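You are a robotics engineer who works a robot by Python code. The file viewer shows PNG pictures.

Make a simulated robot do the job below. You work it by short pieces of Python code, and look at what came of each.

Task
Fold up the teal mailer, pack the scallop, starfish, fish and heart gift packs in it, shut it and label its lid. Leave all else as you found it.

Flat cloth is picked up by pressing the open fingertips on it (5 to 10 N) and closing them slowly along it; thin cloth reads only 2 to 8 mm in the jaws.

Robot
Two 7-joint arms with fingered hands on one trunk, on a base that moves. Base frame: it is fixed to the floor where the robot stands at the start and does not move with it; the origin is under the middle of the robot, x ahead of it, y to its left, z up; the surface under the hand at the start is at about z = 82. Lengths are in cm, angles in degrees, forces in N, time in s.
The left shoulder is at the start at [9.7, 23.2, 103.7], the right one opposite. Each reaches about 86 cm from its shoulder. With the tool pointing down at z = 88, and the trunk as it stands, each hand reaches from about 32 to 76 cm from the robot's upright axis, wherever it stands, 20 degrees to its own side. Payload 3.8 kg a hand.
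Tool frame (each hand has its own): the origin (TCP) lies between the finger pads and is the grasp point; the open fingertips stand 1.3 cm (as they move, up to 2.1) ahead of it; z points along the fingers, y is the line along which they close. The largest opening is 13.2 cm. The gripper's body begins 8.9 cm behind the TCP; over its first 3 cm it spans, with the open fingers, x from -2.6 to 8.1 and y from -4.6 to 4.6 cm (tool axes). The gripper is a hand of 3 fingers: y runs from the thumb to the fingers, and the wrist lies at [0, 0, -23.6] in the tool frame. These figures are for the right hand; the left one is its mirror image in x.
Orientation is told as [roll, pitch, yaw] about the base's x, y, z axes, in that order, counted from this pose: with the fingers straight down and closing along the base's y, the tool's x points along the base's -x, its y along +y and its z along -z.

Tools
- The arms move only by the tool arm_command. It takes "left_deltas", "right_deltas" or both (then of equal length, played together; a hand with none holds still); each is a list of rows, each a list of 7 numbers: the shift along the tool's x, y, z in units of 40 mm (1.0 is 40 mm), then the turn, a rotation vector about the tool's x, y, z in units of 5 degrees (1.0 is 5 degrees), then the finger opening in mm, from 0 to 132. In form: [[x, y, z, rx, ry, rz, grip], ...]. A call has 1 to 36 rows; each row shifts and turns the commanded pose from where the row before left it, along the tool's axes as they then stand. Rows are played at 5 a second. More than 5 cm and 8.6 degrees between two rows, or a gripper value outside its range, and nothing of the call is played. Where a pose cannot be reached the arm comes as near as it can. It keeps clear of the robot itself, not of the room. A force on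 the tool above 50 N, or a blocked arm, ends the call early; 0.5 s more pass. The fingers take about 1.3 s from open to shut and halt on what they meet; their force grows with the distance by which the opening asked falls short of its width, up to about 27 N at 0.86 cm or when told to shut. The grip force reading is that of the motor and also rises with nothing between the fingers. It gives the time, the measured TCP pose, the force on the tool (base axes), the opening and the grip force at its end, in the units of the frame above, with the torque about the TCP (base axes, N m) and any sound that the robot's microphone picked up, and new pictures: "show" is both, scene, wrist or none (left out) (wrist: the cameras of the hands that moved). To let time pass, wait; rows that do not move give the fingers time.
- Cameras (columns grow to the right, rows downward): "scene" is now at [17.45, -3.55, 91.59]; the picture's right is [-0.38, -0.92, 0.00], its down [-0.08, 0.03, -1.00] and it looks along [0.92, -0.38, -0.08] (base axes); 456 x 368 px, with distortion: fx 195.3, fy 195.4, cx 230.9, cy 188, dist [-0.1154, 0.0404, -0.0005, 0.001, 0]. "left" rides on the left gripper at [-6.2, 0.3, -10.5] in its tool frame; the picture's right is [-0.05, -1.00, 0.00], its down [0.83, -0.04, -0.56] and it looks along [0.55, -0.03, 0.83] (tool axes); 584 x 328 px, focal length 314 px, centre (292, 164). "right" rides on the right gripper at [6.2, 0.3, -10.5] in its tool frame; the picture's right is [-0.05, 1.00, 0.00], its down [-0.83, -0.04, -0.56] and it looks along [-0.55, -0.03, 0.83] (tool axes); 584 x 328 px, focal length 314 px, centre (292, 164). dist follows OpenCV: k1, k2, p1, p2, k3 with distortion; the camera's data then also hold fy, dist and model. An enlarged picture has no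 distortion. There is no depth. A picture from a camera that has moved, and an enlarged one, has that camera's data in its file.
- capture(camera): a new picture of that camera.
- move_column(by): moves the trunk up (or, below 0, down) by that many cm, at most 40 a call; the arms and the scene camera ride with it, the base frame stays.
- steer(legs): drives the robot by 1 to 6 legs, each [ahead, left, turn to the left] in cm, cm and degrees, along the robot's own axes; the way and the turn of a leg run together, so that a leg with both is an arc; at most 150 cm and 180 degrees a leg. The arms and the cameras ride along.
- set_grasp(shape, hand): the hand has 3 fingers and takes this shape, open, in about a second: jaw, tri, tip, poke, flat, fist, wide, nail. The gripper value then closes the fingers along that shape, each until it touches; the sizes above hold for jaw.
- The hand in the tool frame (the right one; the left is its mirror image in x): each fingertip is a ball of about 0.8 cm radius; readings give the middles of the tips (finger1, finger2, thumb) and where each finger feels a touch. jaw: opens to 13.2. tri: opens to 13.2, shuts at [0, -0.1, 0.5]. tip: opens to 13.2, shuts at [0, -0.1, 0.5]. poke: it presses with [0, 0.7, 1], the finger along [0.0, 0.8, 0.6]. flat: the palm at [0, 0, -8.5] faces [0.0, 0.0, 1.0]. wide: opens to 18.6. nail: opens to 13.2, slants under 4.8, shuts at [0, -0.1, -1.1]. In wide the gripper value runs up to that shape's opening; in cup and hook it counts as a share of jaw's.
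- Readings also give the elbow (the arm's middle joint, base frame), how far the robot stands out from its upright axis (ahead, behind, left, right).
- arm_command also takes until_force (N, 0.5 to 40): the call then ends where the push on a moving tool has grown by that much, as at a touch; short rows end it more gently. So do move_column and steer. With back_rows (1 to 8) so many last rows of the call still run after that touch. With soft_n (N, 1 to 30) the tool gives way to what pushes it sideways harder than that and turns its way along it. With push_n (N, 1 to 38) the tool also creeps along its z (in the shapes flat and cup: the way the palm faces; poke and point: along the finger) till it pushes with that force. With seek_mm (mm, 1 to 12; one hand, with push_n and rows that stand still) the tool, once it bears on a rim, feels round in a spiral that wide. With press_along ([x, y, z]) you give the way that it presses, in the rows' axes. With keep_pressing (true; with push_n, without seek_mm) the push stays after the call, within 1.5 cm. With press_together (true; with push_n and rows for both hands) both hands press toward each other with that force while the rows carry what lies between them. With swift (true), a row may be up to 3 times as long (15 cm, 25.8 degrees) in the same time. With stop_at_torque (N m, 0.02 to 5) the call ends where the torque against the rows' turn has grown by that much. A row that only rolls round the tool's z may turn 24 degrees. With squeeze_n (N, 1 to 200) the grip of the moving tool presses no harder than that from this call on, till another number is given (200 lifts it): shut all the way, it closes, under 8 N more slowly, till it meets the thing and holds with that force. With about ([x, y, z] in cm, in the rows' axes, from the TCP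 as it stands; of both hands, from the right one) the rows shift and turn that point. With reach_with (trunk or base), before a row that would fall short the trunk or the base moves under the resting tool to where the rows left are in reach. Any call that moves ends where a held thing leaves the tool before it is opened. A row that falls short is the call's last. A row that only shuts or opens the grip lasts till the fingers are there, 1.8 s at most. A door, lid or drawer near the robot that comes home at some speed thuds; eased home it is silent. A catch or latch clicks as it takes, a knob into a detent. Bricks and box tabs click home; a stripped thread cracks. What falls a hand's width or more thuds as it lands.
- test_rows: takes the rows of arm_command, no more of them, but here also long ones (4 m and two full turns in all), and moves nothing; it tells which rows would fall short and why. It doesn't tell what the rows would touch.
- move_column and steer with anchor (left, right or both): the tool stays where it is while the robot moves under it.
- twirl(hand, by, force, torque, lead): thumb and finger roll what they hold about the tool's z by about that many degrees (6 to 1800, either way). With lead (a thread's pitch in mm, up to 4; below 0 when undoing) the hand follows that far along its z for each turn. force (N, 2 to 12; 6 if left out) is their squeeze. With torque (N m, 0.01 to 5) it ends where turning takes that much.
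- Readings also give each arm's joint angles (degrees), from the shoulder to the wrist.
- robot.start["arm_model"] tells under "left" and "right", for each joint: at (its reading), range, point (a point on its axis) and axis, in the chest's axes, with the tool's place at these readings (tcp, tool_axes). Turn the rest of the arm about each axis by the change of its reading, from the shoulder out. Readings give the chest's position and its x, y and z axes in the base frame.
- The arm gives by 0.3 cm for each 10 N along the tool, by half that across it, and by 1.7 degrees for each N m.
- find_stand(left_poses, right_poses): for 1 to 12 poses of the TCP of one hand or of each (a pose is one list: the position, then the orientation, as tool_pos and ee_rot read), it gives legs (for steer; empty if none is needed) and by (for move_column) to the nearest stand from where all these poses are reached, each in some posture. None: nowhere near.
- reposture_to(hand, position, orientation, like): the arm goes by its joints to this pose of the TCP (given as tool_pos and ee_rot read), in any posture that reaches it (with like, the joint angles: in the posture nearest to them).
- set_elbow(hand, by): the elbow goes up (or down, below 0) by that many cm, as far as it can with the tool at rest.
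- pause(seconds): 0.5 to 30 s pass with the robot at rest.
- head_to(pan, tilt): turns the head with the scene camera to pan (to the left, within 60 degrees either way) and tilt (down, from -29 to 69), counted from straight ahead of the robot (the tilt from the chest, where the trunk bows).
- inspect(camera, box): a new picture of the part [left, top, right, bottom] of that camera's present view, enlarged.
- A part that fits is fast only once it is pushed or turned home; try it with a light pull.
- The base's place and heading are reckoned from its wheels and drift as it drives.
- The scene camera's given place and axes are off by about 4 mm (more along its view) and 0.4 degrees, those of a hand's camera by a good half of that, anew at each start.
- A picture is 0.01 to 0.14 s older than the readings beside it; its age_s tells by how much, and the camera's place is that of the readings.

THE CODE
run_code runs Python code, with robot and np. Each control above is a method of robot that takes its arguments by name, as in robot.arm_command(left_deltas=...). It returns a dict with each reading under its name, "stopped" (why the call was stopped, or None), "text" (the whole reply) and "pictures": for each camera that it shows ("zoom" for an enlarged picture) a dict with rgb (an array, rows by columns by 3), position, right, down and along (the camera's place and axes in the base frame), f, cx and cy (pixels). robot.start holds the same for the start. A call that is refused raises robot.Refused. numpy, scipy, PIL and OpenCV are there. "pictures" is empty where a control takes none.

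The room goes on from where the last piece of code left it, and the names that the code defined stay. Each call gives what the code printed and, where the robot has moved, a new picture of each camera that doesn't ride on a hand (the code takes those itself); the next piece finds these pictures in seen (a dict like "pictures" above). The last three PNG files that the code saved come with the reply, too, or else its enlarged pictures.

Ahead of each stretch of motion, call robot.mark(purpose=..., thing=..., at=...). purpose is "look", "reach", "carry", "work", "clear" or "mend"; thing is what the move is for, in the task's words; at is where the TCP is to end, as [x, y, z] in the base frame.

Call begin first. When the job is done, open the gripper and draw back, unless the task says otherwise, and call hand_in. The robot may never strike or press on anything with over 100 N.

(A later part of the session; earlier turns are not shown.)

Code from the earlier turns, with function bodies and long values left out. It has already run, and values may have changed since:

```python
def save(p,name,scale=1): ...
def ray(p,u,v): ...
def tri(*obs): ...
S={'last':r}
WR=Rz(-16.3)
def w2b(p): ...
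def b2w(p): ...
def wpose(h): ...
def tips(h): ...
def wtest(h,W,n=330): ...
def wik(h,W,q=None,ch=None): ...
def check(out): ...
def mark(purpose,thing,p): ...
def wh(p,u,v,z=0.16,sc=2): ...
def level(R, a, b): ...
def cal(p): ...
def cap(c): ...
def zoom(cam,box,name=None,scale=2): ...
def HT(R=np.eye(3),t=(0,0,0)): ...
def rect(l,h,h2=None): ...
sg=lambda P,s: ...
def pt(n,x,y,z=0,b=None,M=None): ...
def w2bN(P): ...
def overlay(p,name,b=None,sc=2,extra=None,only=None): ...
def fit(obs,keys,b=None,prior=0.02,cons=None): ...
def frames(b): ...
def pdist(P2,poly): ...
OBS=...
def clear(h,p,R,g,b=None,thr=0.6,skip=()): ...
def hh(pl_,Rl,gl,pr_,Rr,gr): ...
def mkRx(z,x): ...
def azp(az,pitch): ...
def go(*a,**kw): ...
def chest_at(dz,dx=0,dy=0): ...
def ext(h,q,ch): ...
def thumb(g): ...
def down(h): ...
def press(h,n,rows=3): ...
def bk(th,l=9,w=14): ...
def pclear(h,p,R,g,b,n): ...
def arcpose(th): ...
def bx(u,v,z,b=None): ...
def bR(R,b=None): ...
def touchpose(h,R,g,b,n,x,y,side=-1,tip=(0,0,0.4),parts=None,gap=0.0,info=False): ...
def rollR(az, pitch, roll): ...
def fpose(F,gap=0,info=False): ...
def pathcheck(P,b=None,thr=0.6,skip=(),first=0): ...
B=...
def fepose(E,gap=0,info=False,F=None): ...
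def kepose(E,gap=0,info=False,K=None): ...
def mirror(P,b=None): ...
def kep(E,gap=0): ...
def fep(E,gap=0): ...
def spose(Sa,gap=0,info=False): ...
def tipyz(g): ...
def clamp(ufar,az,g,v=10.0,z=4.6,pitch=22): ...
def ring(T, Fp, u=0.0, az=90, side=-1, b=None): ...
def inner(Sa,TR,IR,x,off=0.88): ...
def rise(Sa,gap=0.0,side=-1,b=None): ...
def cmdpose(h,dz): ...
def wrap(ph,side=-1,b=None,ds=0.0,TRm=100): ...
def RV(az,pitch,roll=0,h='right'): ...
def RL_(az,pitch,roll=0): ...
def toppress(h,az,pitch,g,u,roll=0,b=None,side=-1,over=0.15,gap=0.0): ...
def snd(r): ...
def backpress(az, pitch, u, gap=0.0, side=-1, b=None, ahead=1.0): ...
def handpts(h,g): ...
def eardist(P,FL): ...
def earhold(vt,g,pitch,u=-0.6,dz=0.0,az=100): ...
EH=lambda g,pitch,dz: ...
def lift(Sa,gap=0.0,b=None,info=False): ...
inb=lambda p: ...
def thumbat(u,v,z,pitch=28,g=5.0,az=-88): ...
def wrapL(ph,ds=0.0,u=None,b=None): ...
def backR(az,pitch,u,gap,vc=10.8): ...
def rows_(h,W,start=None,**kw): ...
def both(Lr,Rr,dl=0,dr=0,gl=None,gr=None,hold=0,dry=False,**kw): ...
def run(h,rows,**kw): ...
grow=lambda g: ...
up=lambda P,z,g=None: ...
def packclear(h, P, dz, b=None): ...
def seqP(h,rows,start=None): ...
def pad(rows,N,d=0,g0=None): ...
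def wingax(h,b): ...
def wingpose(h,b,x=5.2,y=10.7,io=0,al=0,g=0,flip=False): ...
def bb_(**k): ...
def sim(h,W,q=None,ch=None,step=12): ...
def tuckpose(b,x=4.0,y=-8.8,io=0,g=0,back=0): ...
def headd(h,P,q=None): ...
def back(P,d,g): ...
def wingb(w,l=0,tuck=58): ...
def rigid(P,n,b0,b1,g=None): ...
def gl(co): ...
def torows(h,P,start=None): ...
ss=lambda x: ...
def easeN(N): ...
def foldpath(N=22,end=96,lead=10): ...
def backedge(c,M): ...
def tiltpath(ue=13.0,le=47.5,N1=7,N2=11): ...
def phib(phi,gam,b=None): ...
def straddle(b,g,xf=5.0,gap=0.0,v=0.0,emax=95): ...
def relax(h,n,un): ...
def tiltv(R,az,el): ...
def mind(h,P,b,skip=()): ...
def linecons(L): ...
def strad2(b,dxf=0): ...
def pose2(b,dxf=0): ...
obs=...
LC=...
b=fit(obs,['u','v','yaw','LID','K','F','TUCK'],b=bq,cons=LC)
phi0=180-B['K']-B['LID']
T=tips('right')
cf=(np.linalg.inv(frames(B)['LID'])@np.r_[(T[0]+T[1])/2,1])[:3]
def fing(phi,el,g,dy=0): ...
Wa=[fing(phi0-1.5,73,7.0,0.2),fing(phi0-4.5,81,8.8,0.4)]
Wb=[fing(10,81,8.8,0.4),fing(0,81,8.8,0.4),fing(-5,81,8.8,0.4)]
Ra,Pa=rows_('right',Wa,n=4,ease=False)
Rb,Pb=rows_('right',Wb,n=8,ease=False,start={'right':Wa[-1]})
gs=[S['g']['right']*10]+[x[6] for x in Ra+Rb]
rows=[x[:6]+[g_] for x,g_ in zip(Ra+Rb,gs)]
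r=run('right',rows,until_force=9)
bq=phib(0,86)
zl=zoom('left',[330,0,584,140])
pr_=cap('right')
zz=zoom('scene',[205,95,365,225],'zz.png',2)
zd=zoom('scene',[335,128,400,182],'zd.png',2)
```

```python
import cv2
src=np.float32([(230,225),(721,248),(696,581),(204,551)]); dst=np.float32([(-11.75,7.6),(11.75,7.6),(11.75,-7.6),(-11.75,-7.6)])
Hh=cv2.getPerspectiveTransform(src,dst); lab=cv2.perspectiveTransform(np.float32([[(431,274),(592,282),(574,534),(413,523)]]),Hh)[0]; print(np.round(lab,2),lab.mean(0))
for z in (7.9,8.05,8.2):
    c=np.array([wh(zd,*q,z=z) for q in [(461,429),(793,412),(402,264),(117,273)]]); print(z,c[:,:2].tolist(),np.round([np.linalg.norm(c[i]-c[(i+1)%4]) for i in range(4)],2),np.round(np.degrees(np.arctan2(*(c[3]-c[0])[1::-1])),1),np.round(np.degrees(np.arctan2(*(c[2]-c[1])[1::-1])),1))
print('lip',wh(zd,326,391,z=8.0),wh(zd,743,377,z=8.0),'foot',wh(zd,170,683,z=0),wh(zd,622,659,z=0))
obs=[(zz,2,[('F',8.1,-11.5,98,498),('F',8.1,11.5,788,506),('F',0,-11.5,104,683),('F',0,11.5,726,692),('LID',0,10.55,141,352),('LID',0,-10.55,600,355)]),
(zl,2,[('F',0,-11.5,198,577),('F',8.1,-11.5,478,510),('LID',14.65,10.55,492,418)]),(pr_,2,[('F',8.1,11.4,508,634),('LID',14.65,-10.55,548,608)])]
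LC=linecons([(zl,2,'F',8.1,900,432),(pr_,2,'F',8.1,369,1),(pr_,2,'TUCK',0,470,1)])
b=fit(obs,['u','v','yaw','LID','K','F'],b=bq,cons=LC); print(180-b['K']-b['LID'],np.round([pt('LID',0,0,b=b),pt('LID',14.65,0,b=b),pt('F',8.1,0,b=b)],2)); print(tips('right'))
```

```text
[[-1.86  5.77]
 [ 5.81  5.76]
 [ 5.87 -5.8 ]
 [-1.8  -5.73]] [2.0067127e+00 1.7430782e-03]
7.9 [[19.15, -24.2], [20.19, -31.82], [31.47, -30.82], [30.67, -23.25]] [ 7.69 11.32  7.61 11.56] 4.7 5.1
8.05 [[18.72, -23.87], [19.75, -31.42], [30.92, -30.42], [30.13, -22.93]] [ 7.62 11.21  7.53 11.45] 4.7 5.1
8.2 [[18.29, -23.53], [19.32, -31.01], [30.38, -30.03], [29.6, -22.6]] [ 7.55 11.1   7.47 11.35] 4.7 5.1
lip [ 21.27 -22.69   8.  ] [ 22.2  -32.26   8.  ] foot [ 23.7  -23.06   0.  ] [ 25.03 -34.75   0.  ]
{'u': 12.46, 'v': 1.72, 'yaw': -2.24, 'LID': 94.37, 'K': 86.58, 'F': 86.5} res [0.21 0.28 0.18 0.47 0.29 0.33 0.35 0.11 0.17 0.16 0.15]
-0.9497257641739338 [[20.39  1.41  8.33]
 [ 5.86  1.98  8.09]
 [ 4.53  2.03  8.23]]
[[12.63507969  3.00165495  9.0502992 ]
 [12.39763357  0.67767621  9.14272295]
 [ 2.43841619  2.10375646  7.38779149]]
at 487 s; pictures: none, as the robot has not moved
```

```python
B.update(b); B['TUCK']=84
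for k in ('scallop','heart','starfish'): OBS.pop(k,None)
OBS['label']=(np.array([22.0,-27.9,8.05]),5,(2.4,3.9,0.1))
pr,Rr_=wpose('right')
lab0=np.array([19.7,-27.9,8.05]); eL=azp(5,0)
Rp=RV(5,6); LP=(lab0-eL*5.5+[0,0,0.6],Rp,4.5)
WR_=[(pr+[0,-0.3,3.6],Rr_,8.0),(np.array([9.5,-10,15]),RV(2,58),6),(np.array([11.5,-22,13]),RV(4,28),4.5),LP]
Rr,PR=rows_('right',WR_,v=3,w=6.5); print(len(Rr)); pathcheck({'right':PR},thr=1.2,first=1); print(check({'right_deltas':Rr})[1][:120])
tg=bx(0.6,-2,8.4)
Wp=[(lab0+eL*1.4,RV(5,3),0),(lab0-eL*1+[0,0,4],RV(5,10),0),(tg+[-4,0,6],RV(-2,22),0),(tg+[-3.8,0,3.6],RV(-2,22),0),(tg+[-9,0,5],RV(-2,22),3)]
wik('right',WR_+Wp); print([headd('right',P) for P in Wp]); print(wtest('right',WR_+Wp).split('fingertips')[0])
```

```text
15
every row is in reach
right fingertips at the last pose, as now bent (base frame): [[50.8, -44.5, 95.1], [50.2, -46.8, 9
   [ 7.6  1.7 12.4] [ 85.  41. -64.  84.  75. -89.  61.] 0.0 0.0 elbow [-14. -22.  34.]
   [  9.5 -10.   15. ] [ 75.  64. -62. 107.  60. -73.  60.] 0.0 0.0 elbow [-21. -34.  35.]
   [ 11.5 -22.   13. ] [ 43.  78. -48. 112.  17. -40.  73.] 0.0 0.0 elbow [-33. -41.  31.]
   [ 14.2 -28.4   8.6] [ 17.  48. -12.  90. -13.  -9.  61.] 0.0 0.0 elbow [-39. -35.  14.]
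   [ 21.1 -27.8   8. ] [ 29.  39. -12.  71. -16.  -0.  58.] 0.0 0.0 elbow [-32. -30.  13.]
   [ 18.7 -28.   12. ] [ 29.  56. -23.  86.  -1. -15.  61.] 0.0 0.0 elbow [-33. -37.  19.]
   [ 9.  -0.3 14.4] [ 39.  28. -37. 118. -13. -80.  56.] 0.0 0.0 elbow [-27. -23.  12.]
   [ 9.2 -0.3 12. ] [ 37.  28. -38. 115. -15. -76.  57.] 0.0 0.0 elbow [-28. -23.  11.]
   [ 4.  -0.3 13.4] [ 32.  27. -38. 126. -18. -83.  54.] 0.0 0.0 elbow [-31. -23.   9.]
[np.float64(37.7), np.float64(35.4), np.float64(7.1), np.float64(7.3), np.float64(3.0)]
every row is in reach right
at 487 s; pictures: scene
```

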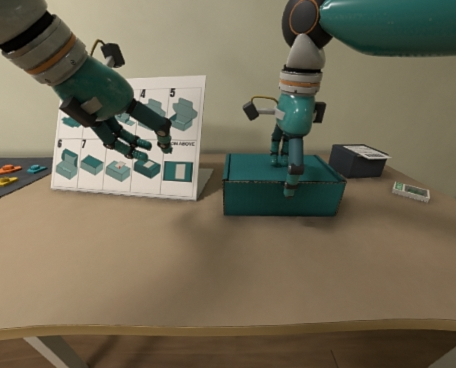

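```python
Rp=RV(5,9); LP=(lab0-eL*5.0+[0,0,0.9],Rp,4.5); WR_[-1]=LP
mark('reach','label',LP[0])
r=go(R=WR_,v=3,w=6.5); snd(r); print(r['right_joint angles'],np.round(b2w(np.array(r['right_elbow'])),1))
pr_=cap('right'); save(pr_,'r.png',2)
zl=zoom('left',[330,0,584,140]); overlay(zl,'l.png',B,2)
zz=zoom('scene',[205,95,365,225],'zz.png',2)
```

```text
t=490.2 stopped=None
 L p=[4.07, 25.05, 14.83] z=[0.57, -0.3, -0.77] y=[0.28, 0.95, -0.16] F=[0.3, 0.5, -0.6] open=2.79 gf=0.0
 R p=[14.66, -28.44, 8.5] z=[0.98, 0.09, -0.18] y=[0.18, 0.01, 0.98] F=[-0.1, 0.5, -0.8] open=4.69 gf=0.0
  right joints allow a turn about the tool's z of: [300.0, -340.0]
[21.0, 56.9, -22.3, 90.9, -18.9, -13.5, 78.7] [-37.1 -37.8  18.1]
at 490 s; pictures: scene, r.png, l.png, zz.png
```

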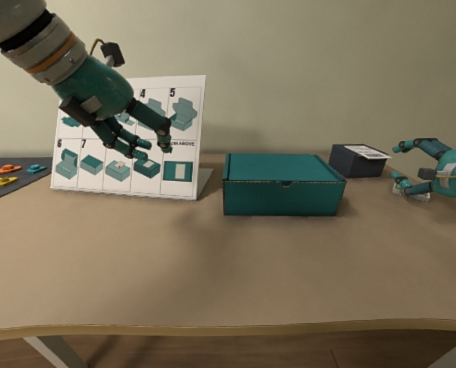

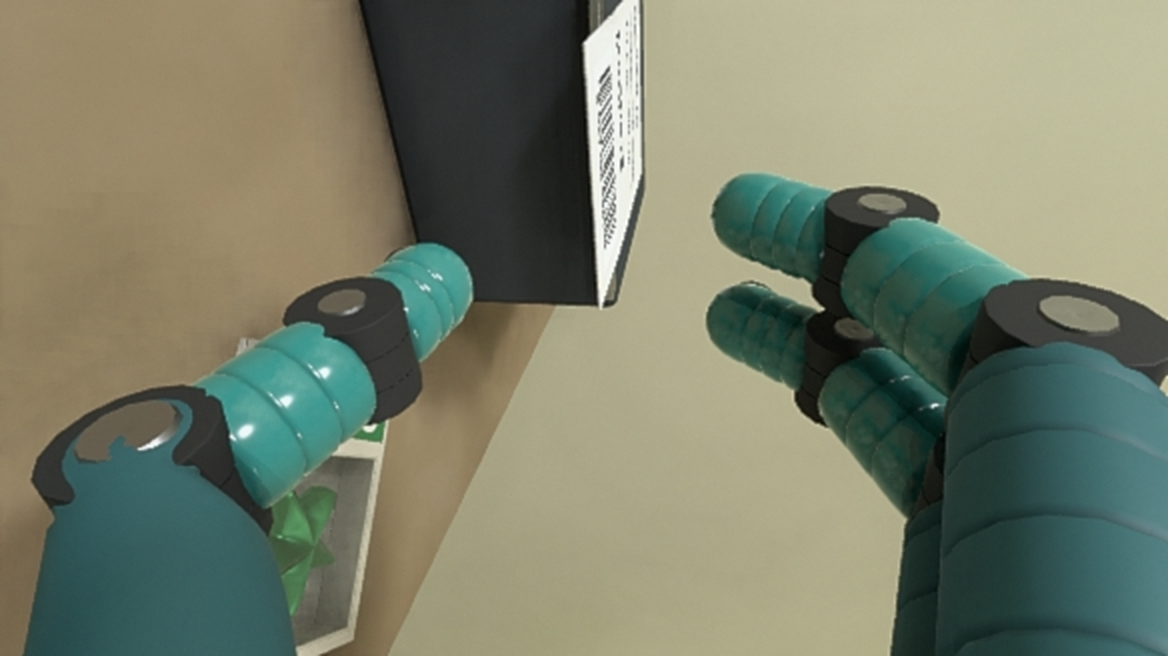

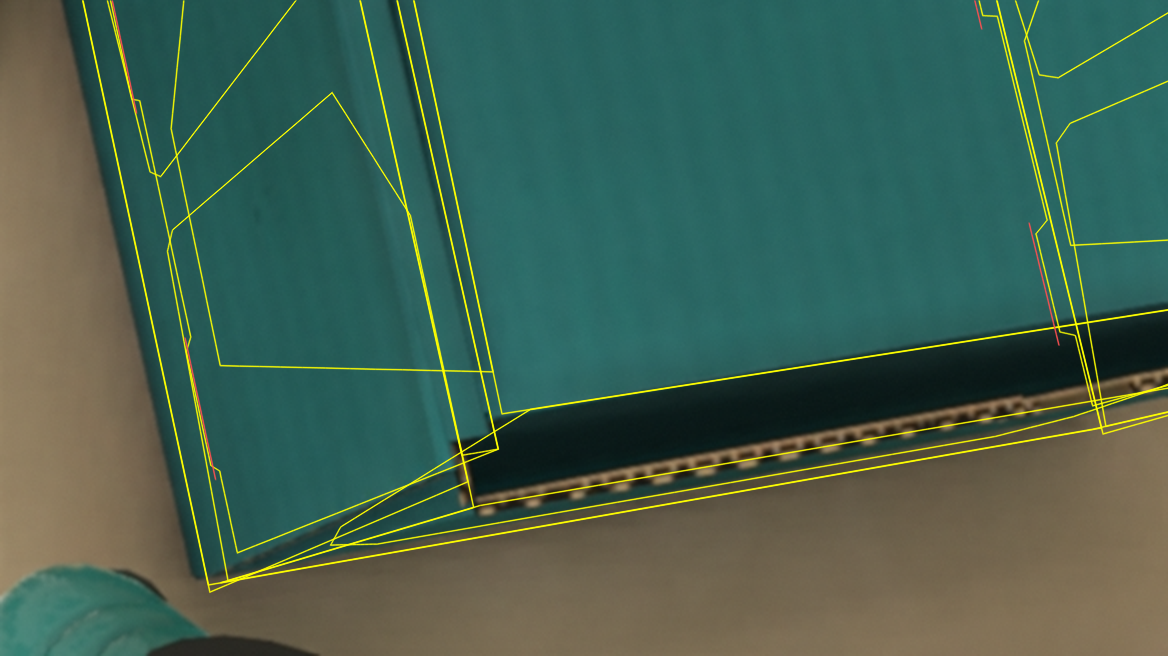

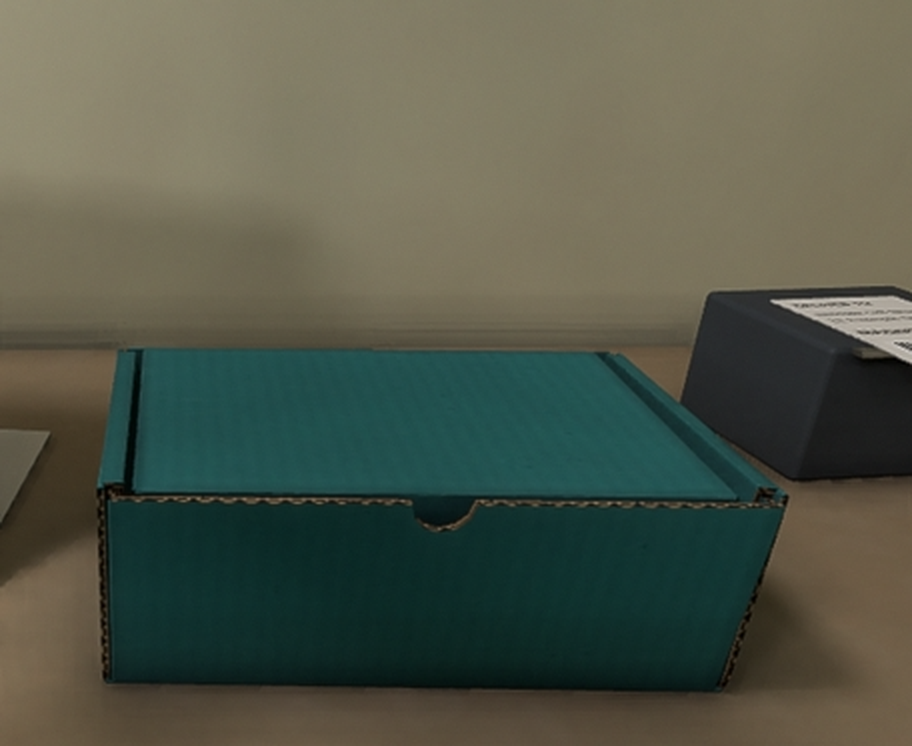

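```python
zr=zoom('right',[230,0,400,170],'zr.png',2)
zd=zoom('scene',[335,128,400,182],'zd.png',2)
```

```text
at 490 s; pictures: zr.png, zd.png
```

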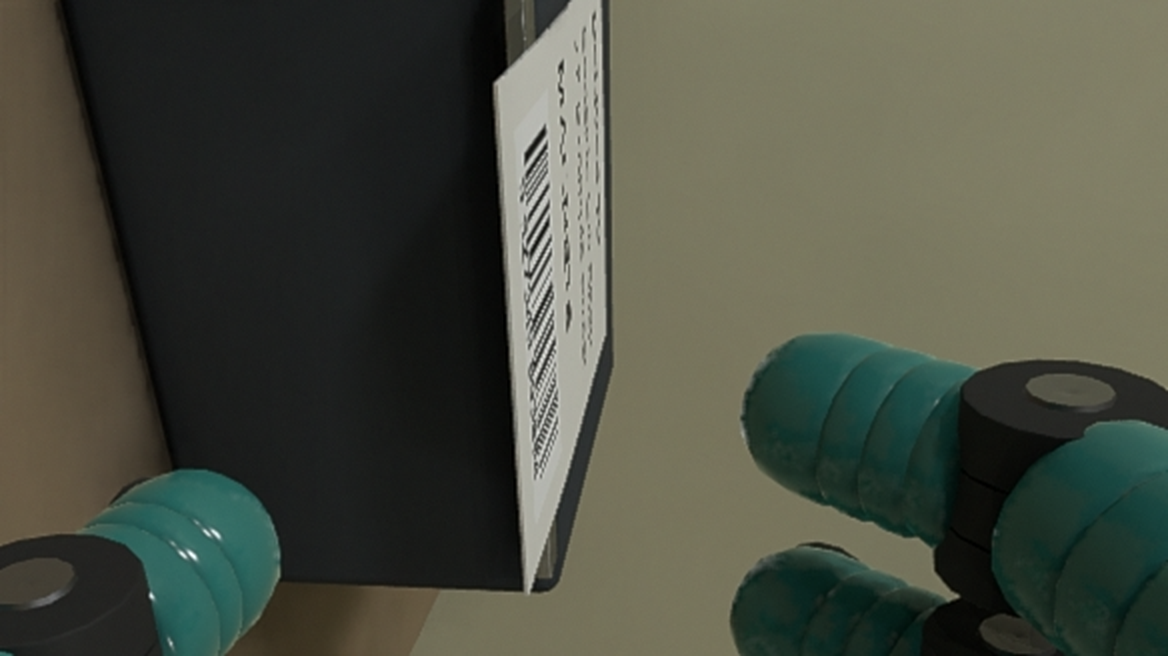

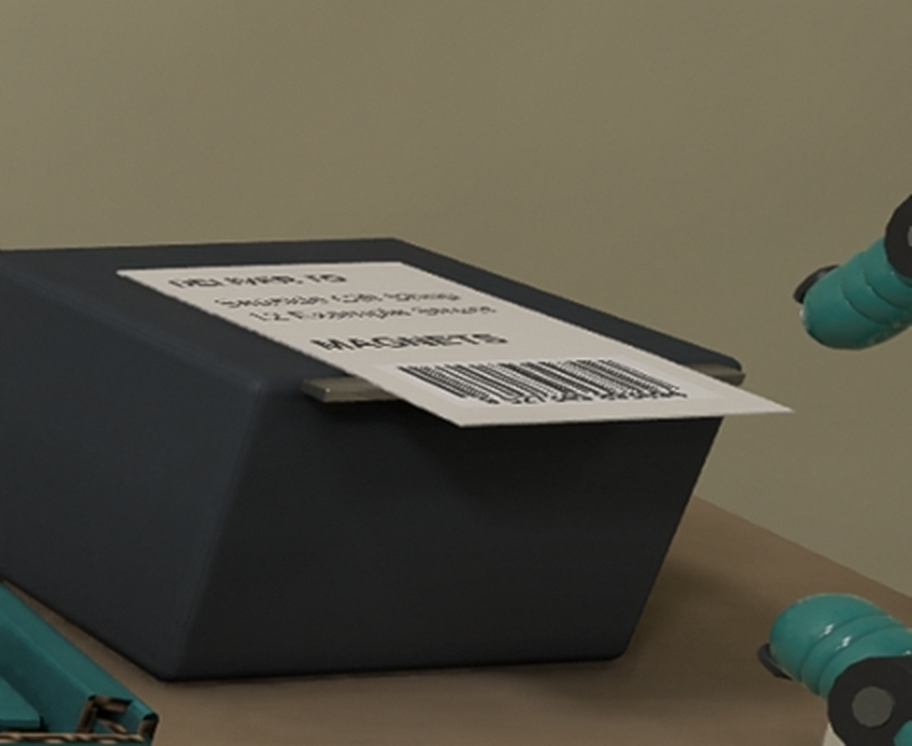

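```python
C=[]
for a,c_ in [((495,82),(461,426)),((527,593),(794,410)),((606,338),(403,262)),((545,578),(744,376))]:
    X,res=tri((zr,a[0]/2,a[1]/2),(zd,c_[0]/2,c_[1]/2)); C.append(b2w(X)); print(np.round(C[-1],2),res)
print(np.linalg.norm(C[0]-C[1]),np.linalg.norm(C[2]-C[1]),np.degrees(np.arctan2(*(C[2]-C[1])[1::-1])),np.degrees(np.arctan2(*(C[0]-C[1])[1::-1]))-90)
for z in (7.9,8.0,8.1): print(z,[wh(zr,*q,z=z)[:2] for q in [(495,82),(527,593),(606,338)]])
pr,Rr_=wpose('right'); p=cap('right'); print(pr,b2w(np.array(p['position']))-Rr_@np.array([6.2,0.3,-10.5]))
print(robot.test_rows(right_deltas=[[0,0,0,0,0,0,45]])['text'][:200]); print(np.round([w2b(t) for t in tips('right')],2))
```

```text
[ 19.4  -24.38   7.72] [0.09 0.09]
[ 20.   -31.6    7.82] [0.14 0.14]
[ 31.28 -30.66   7.85] [0.1 0.1]
[ 22.66 -32.64   7.69] [0.14 0.14]
7.246110211346287 11.320744310609575 4.722456645124658 4.716644854778949
7.9 [array([ 17.93, -24.25]), array([ 18.84, -30.96]), array([ 29.88, -30.26])]
8.0 [array([ 17.39, -24.21]), array([ 18.28, -30.67]), array([ 28.9 , -29.99])]
8.1 [array([ 16.86, -24.18]), array([ 17.71, -30.38]), array([ 27.91, -29.73])]
[ 14.66095556 -28.43822396   8.5       ] [ 14.4611846  -28.43606585   8.40086474]
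every row is in reach
right fingertips at the last pose, as now bent (base frame): [[51.1, -44.6, 93.5], [50.6, -46.9, 93.5], [49.7, -45.5, 87.3]]
[[ 51.2  -44.83  93.52]
 [ 50.74 -47.19  93.52]
 [ 49.82 -45.64  87.25]]
at 490 s; pictures: scene
```

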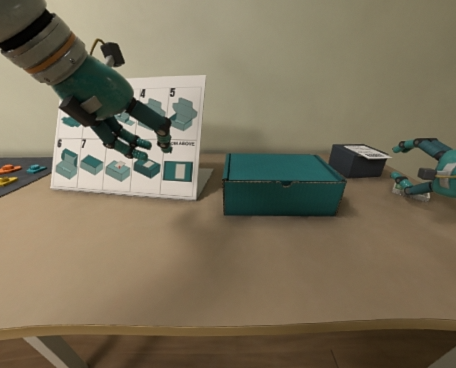

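```python
edge=np.array([19.85,-28.05,7.75]); eL=azp(4.7,0); Rg_=RV(4.7,8)
Lg=(edge+eL*0.55+[0,0,0.06],Rg_,2.6)
mark('reach','label',Lg[0])
r=go(R=[(Lg[0]-eL*2.5+[0,0,0.15],Rg_,3.2),Lg],v=1.5,hold=1,until_force=6); snd(r); print(r.get('right_touch'),np.round(b2w(np.array(r['right_elbow'])),1))
pr_=cap('right'); zr=zoom('right',[200,0,400,200],'zr.png',2); zd=zoom('scene',[345,128,410,182],'zd.png',2)
```

```text
t=492.9 stopped=None
 L p=[4.08, 25.05, 14.78] z=[0.57, -0.3, -0.77] y=[0.28, 0.95, -0.16] F=[0.4, 0.0, -0.5] open=2.79 gf=0.1
 R p=[20.37, -27.89, 7.76] z=[0.99, 0.08, -0.14] y=[0.14, 0.01, 0.99] F=[0.2, 0.3, 0.4] open=2.52 gf=0.1
  right joints allow a turn about the tool's z of: [300.0, -350.0]
None [-32.  -33.7  15.9]
at 493 s; pictures: scene, zr.png, zd.png
```

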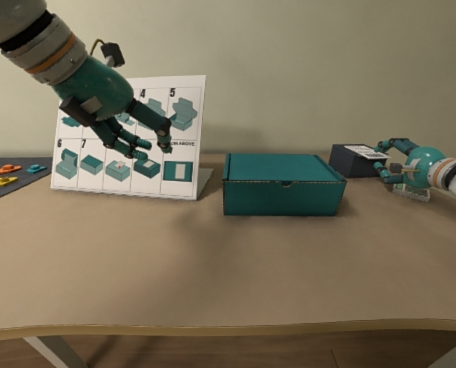

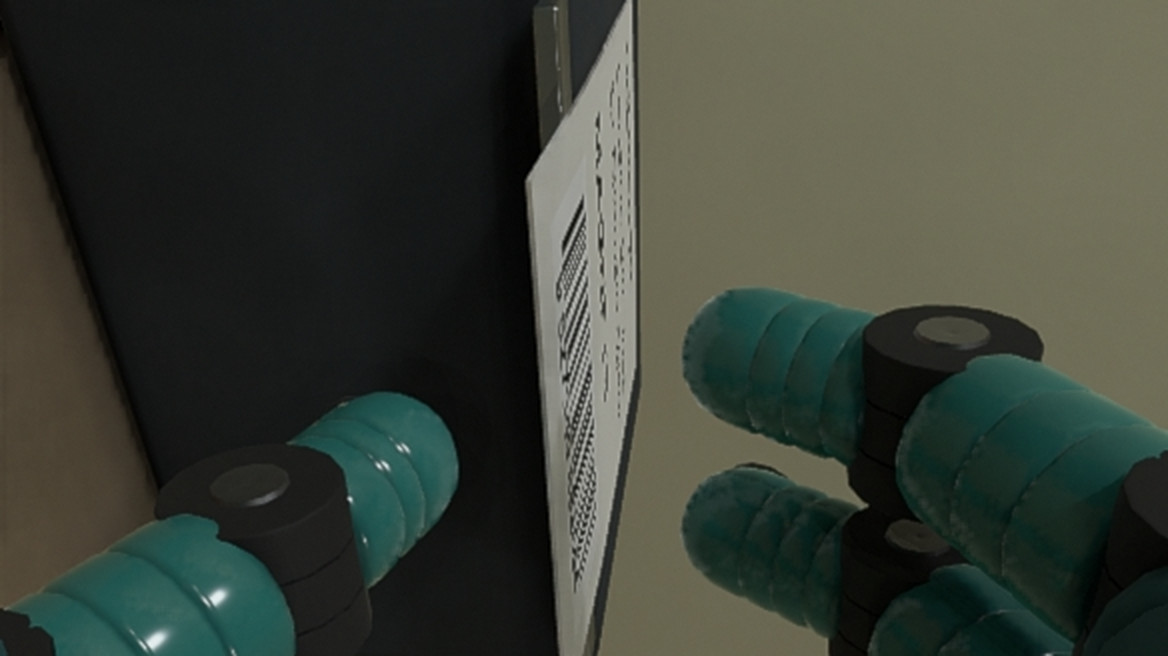

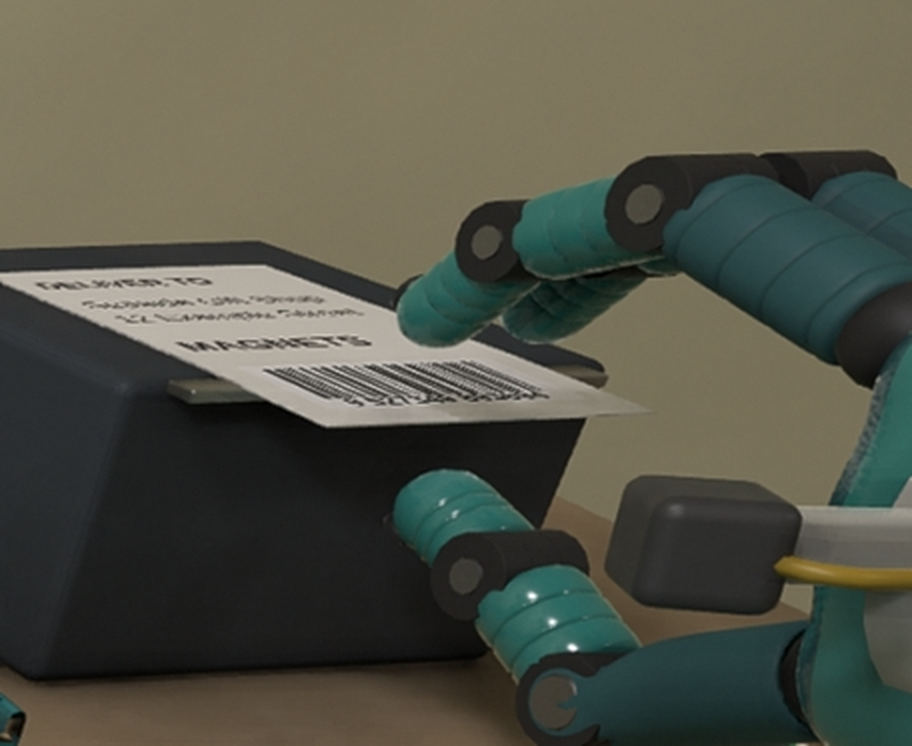

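```python
X,res=tri((zr,527/2,180/2),(zd,328/2,427/2)); X=b2w(X); print(np.round(X,2),res)
T=tips('right'); print('tips past edge',np.round((T-X)@eL,2),'z',np.round(T[:,2],2))
if ((T-X)@eL).min()>0.4:
    r=run('right',grow(0)*2,squeeze_n=14); snd(r); print(r.get('right_touch'))
pr_=cap('right'); save(pr_,'r.png',2); zd=zoom('scene',[335,118,410,182],'zd.png',2)
```

```text
[ 19.   -24.1    7.92] [0.04 0.04]
tips past edge [1.91 1.83 1.2 ] z [9.77 9.81 5.52]
t=494.6 stopped=None
 L p=[4.08, 25.05, 14.78] z=[0.57, -0.3, -0.77] y=[0.28, 0.95, -0.16] F=[0.6, -0.2, -0.4] open=2.79 gf=0.2
 R p=[20.42, -27.92, 7.79] z=[0.99, 0.07, -0.14] y=[0.14, 0.01, 0.99] F=[1.9, 0.6, 1.1] open=0.00 gf=13.6
  left_mean force: [0.05, 0.2, -0.05]
  right_mean force: [0.24, -0.14, 0.35]
  right_touch: [[1.07, 0.16, 0.47], [-1.17, 0.19, 0.52], [0.05, 0.23, 0.3]]
  right joints allow a turn about the tool's z of: [300.0, -350.0]
[[1.07, 0.16, 0.47], [-1.17, 0.19, 0.52], [0.05, 0.23, 0.3]]
at 495 s; pictures: scene, r.png, zd.png
```

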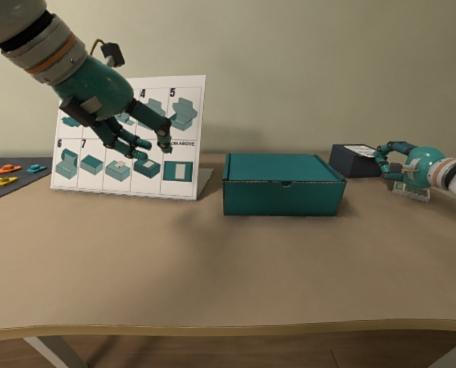

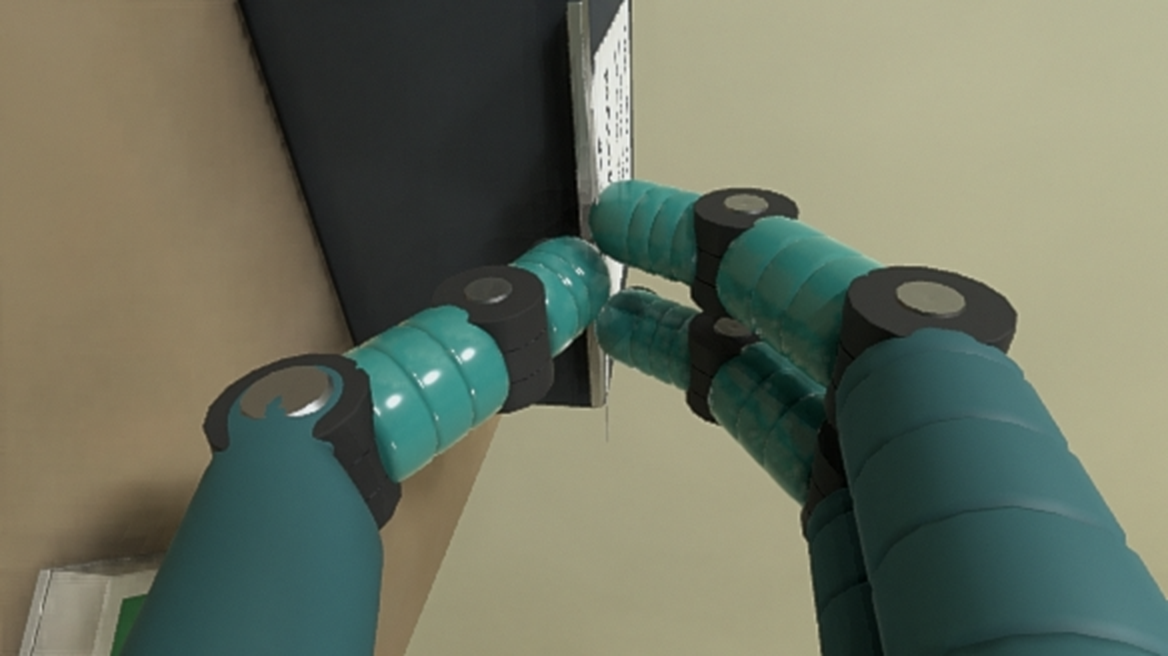

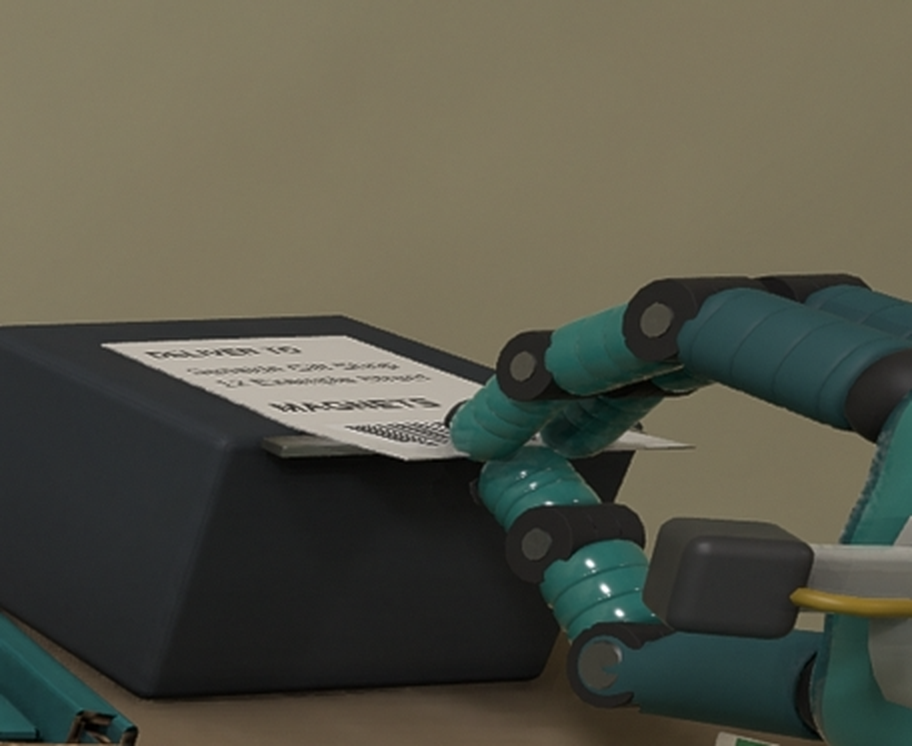

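```python
pr,Rr_=wpose('right')
W=[(pr-eL*2.0+[0,0,1.5],Rr_,0),(pr-eL*4.0+[0,0,4.5],Rr_,0)]
mark('carry','label',W[-1][0])
r=go(R=W,v=1.2,until_force=8); snd(r); print(r.get('right_touch'))
pr_=cap('right'); save(pr_,'r.png',2); zd=zoom('scene',[325,100,425,190],'zd.png',2)
```

```text
t=497.6 stopped=None
 L p=[4.06, 25.05, 14.77] z=[0.57, -0.3, -0.77] y=[0.28, 0.95, -0.16] F=[0.4, 0.4, 0.0] open=2.79 gf=0.2
 R p=[16.32, -28.22, 12.13] z=[0.99, 0.07, -0.14] y=[0.14, 0.02, 0.99] F=[-0.4, 0.1, -0.6] open=0.00 gf=9.5
  right_touch: [[0.63, 0.52, 0.49], [-0.96, 0.0, 0.38], [-0.1, 0.22, 0.29]]
  right joints allow a turn about the tool's z of: [300.0, -340.0]
[[0.63, 0.52, 0.49], [-0.96, 0.0, 0.38], [-0.1, 0.22, 0.29]]
at 498 s; pictures: scene, r.png, zd.png
```

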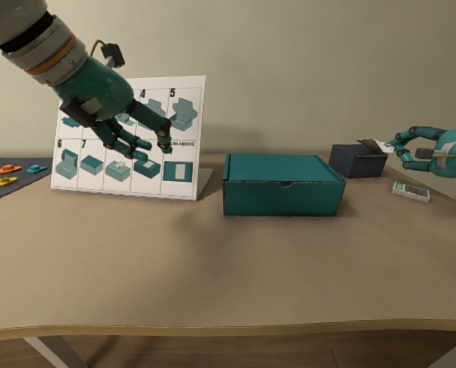

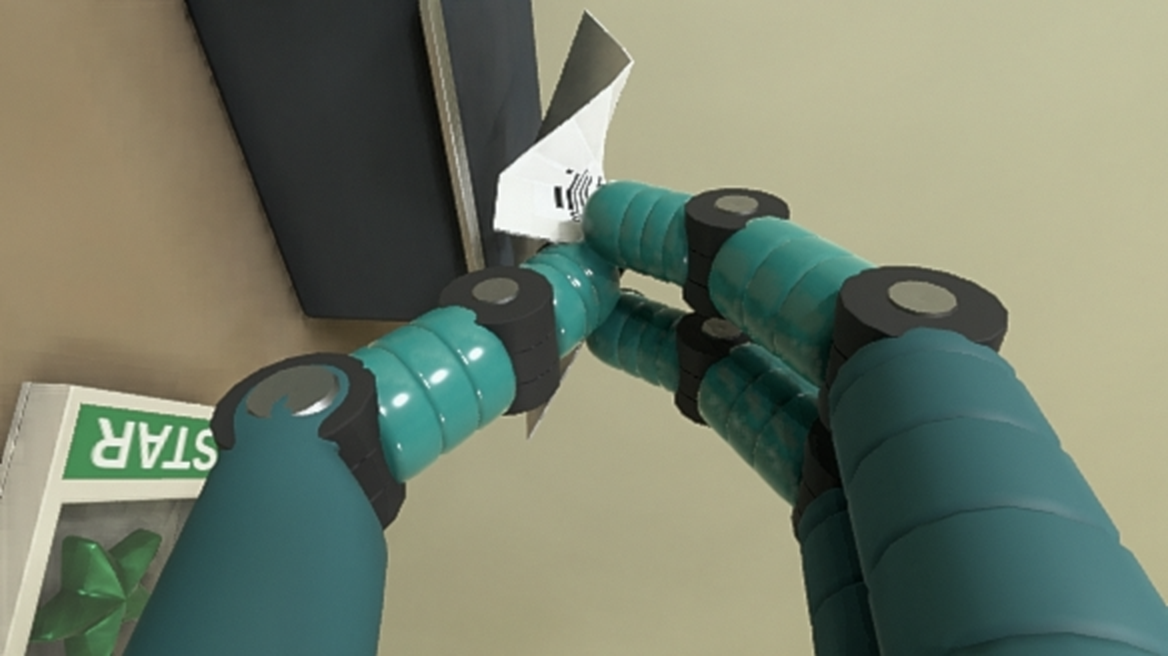

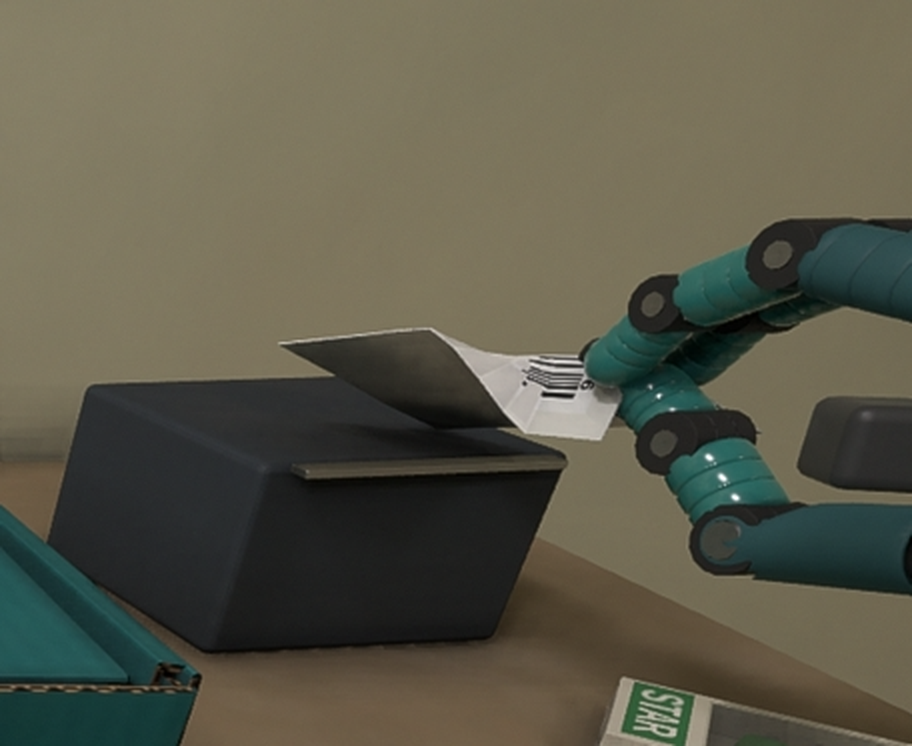

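```python
zd=zoom('scene',[348,122,408,170],'zd.png',2)
zr=zoom('right',[200,0,400,230],'zr.png',2)
print(S['last']['right_fingertips'])
```

```text
[[1.26, 0.72, 0.5], [-1.14, 0.64, 0.46], [0.06, -0.31, 0.3]]
at 498 s; pictures: zd.png, zr.png
```

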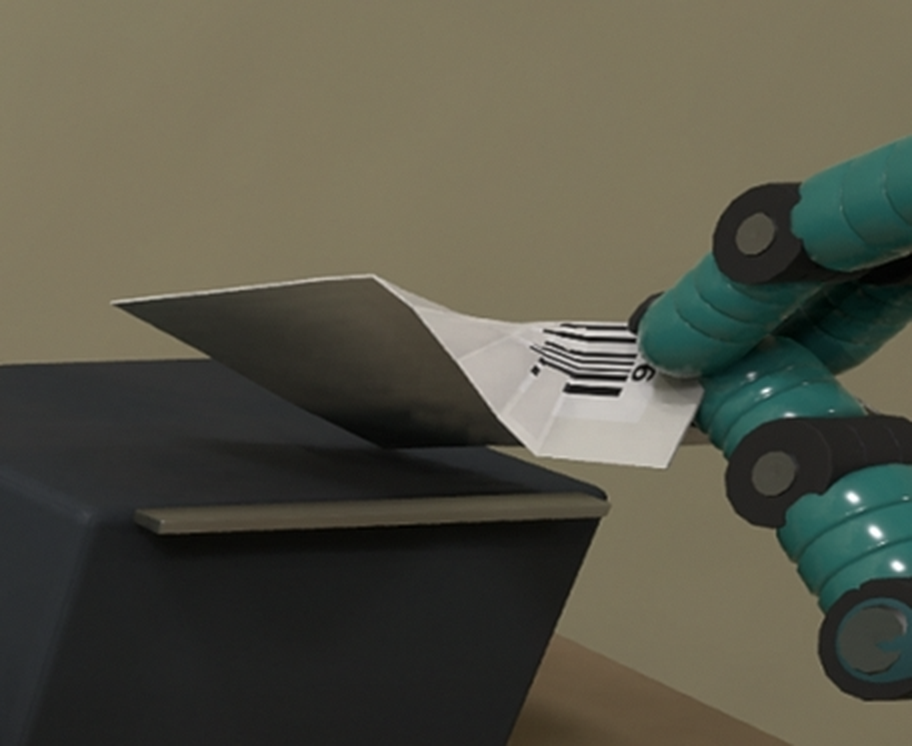

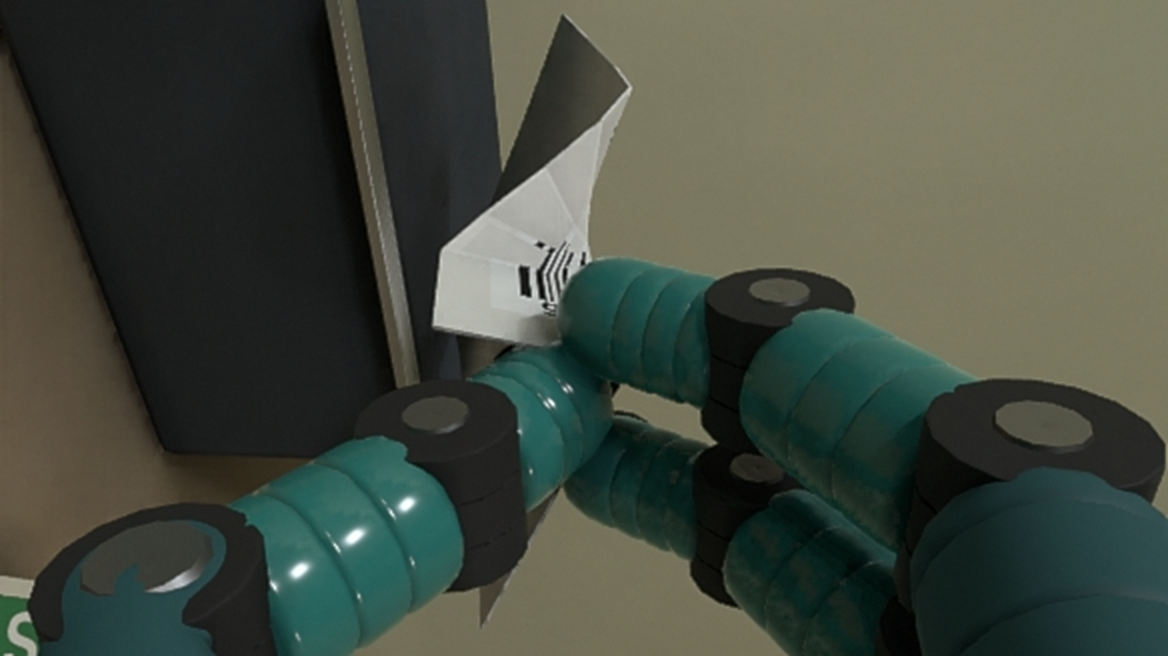

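```python
pr,Rr_=wpose('right'); LBL={}
for n_,a,c_ in [('nearL',(433,327),(668,467)),('k1',(441,249),(538,456)),('k2',(551,163),(458,361)),('k3',(631,88),(373,274)),('farL',(563,14),(111,302))]:
    X,res=tri((zr,a[0]/2,a[1]/2),(zd,c_[0]/2,c_[1]/2)); X=b2w(X); LBL[n_]=X; print(n_,np.round(X,2),res,'tool',np.round(Rr_.T@(X-pr),2))
ks=list(LBL.values()); print(np.round([np.linalg.norm(ks[i]-ks[i+1]) for i in range(4)],2))
o,d=ray(zd,383/2,447/2); o=b2w(o); d=WR.T@d
for t in np.arange(66,74,1.0): X=o+d*t; print(np.round(X,1),round(np.linalg.norm(X-LBL['farL']),1),round(np.linalg.norm(X-pr),1))
```

```text
nearL [ 14.75 -26.32  11.13] [0.05 0.05] tool [ 2.02 -1.17 -1.28]
k1 [ 17.19 -26.14  10.59] [0.06 0.06] tool [ 2.03 -1.37  1.23]
k2 [ 18.73 -25.31  11.89] [0.06 0.06] tool [2.73 0.15 2.62]
k3 [ 20.52 -24.56  12.97] [0.01 0.01] tool [3.34 1.47 4.3 ]
farL [ 26.41 -23.78  11.05] [0.04 0.04] tool [ 3.71  0.4  10.43]
[2.51 2.18 2.23 6.24]
[ 22.9 -27.8   9. ] 5.8 7.3
[ 23.6 -28.4   8.7] 5.9 8.1
[ 24.4 -29.    8.5] 6.2 8.9
[ 25.2 -29.6   8.3] 6.6 9.8
[ 25.9 -30.2   8. ] 7.2 10.6
[ 26.7 -30.9   7.8] 7.8 11.5
[ 27.4 -31.5   7.6] 8.5 12.4
[ 28.2 -32.1   7.3] 9.3 13.4
at 498 s; pictures: none, as the robot has not moved
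```

```python
pr,Rr_=wpose('right')
W=[(pr+[-1.0,0.8,4.0],Rr_,0),(np.array([12.0,-18,18.5]),RV(2,10),0)]
mark('carry','label',W[-1][0])
r=go(R=W,v=2.0); snd(r); print(r.get('right_touch'),r['right_fingertips'])
pr_=cap('right'); zr=zoom('right',[170,0,420,260],'zr.png',2); zd=zoom('scene',[310,85,410,170],'zd.png',2)
```

```text
t=499.8 stopped=None
 L p=[4.06, 25.05, 14.78] z=[0.57, -0.3, -0.77] y=[0.28, 0.95, -0.16] F=[-0.7, -0.0, -0.7] open=2.79 gf=0.0
 R p=[11.87, -18.07, 18.75] z=[0.98, 0.04, -0.18] y=[0.18, 0.01, 0.98] F=[-0.7, 0.1, 0.8] open=0.00 gf=9.9
  right_touch: [[0.61, 0.41, 0.43], [-0.78, 0.08, 0.4], [-0.13, 0.23, 0.36]]
  right joints allow a turn about the tool's z of: [200.0, -320.0]
[[0.61, 0.41, 0.43], [-0.78, 0.08, 0.4], [-0.13, 0.23, 0.36]] [[1.22, 0.59, 0.45], [-1.14, 0.64, 0.46], [0.06, -0.31, 0.3]]
at 500 s; pictures: scene, zr.png, zd.png
```

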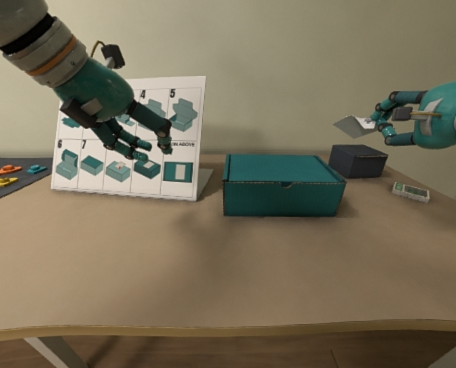

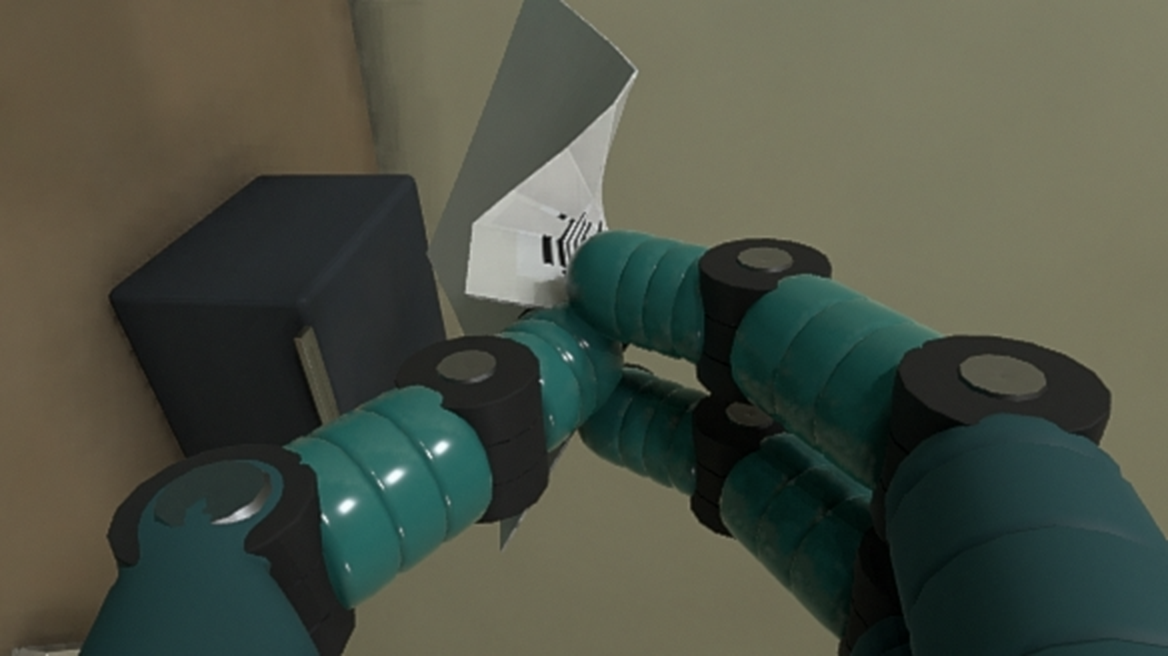

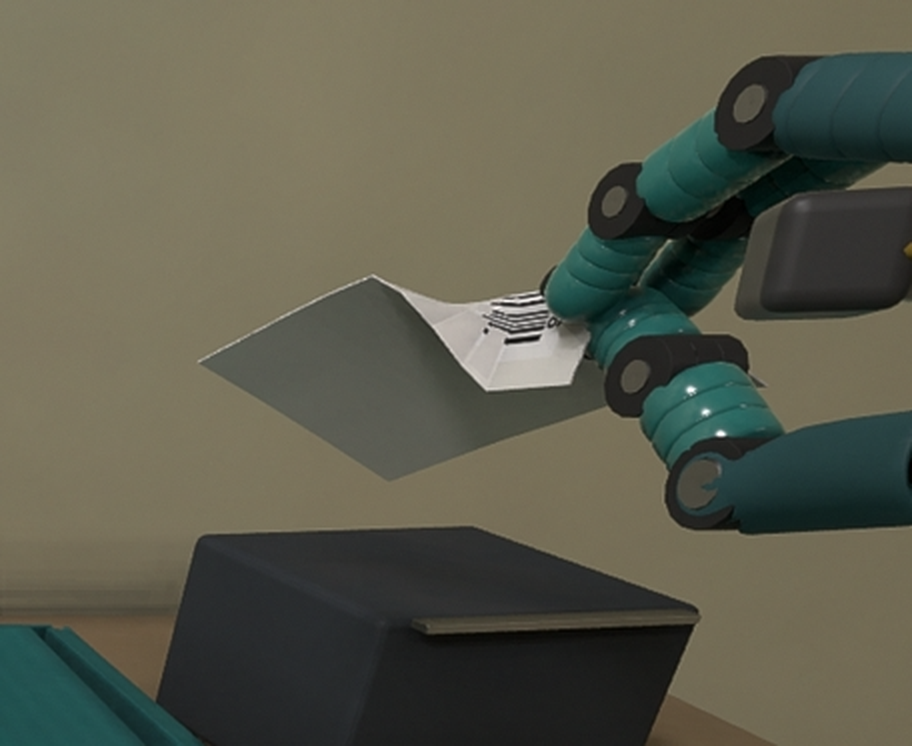

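```python
X,res=tri((zr,427/2,252/2),(zd,388/2,481/2)); X=b2w(X); pr,Rr_=wpose('right'); print('farR',np.round(X,2),res,np.round(Rr_.T@(X-pr),2))
pl,Rl=wpose('left')
def RL(az,pitch): return RV(az,pitch,-90)
print(np.round(RL(-28,50),2), np.round(Rl,2))
HR_=(np.array([8.9,-0.2,17.0]),RV(-2,14),0)
HL_=(np.array([16.0,8.0,19.0]),RL(-58,46),0)
P=go(L=[(np.array([8,19,18.5]),RL(-42,48),1.2),HL_],R=[(np.array([9.8,-7,18.3]),RV(0,12),0),HR_],v=2.2,dry=True); pathcheck(P,thr=2.0)
press0=(pt('LID',3.2,-2,-0.9)+[0,0,0],RL(-58,46),0)
wik('left',[HL_,press0]); print(wtest('left',[HL_,press0]).split('finger')[0])
print(hh(*press0,np.array([8.9,-0.2,11.2]),RV(-2,33),0), headd('right',HR_))
```

```text
farR [ 20.63 -19.42  12.92] [0.13 0.13] [-1.73 -4.2   9.59]
[[-0.68  0.47  0.57]
 [ 0.36  0.88 -0.3 ]
 [-0.64  0.   -0.77]] [[-0.77  0.28  0.57]
 [ 0.12  0.95 -0.3 ]
 [-0.62 -0.16 -0.77]]
rows 12 test: every row is in reach
left 
hands 6.5
   [16.  8. 19.] [ 126.   26. -142.   71. -149.  -23.   14.] 0.0 0.0 elbow [-15.  34.  52.]
   [17.1 -0.5  9.2] [ 113.    9. -142.   49. -148.  -22.   19.] 0.0 0.0 elbow [-14.  26.  41.]
every row is in reach left 
(np.float64(0.9), 'thp', 'f1d') 6.1
at 500 s; pictures: scene
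```

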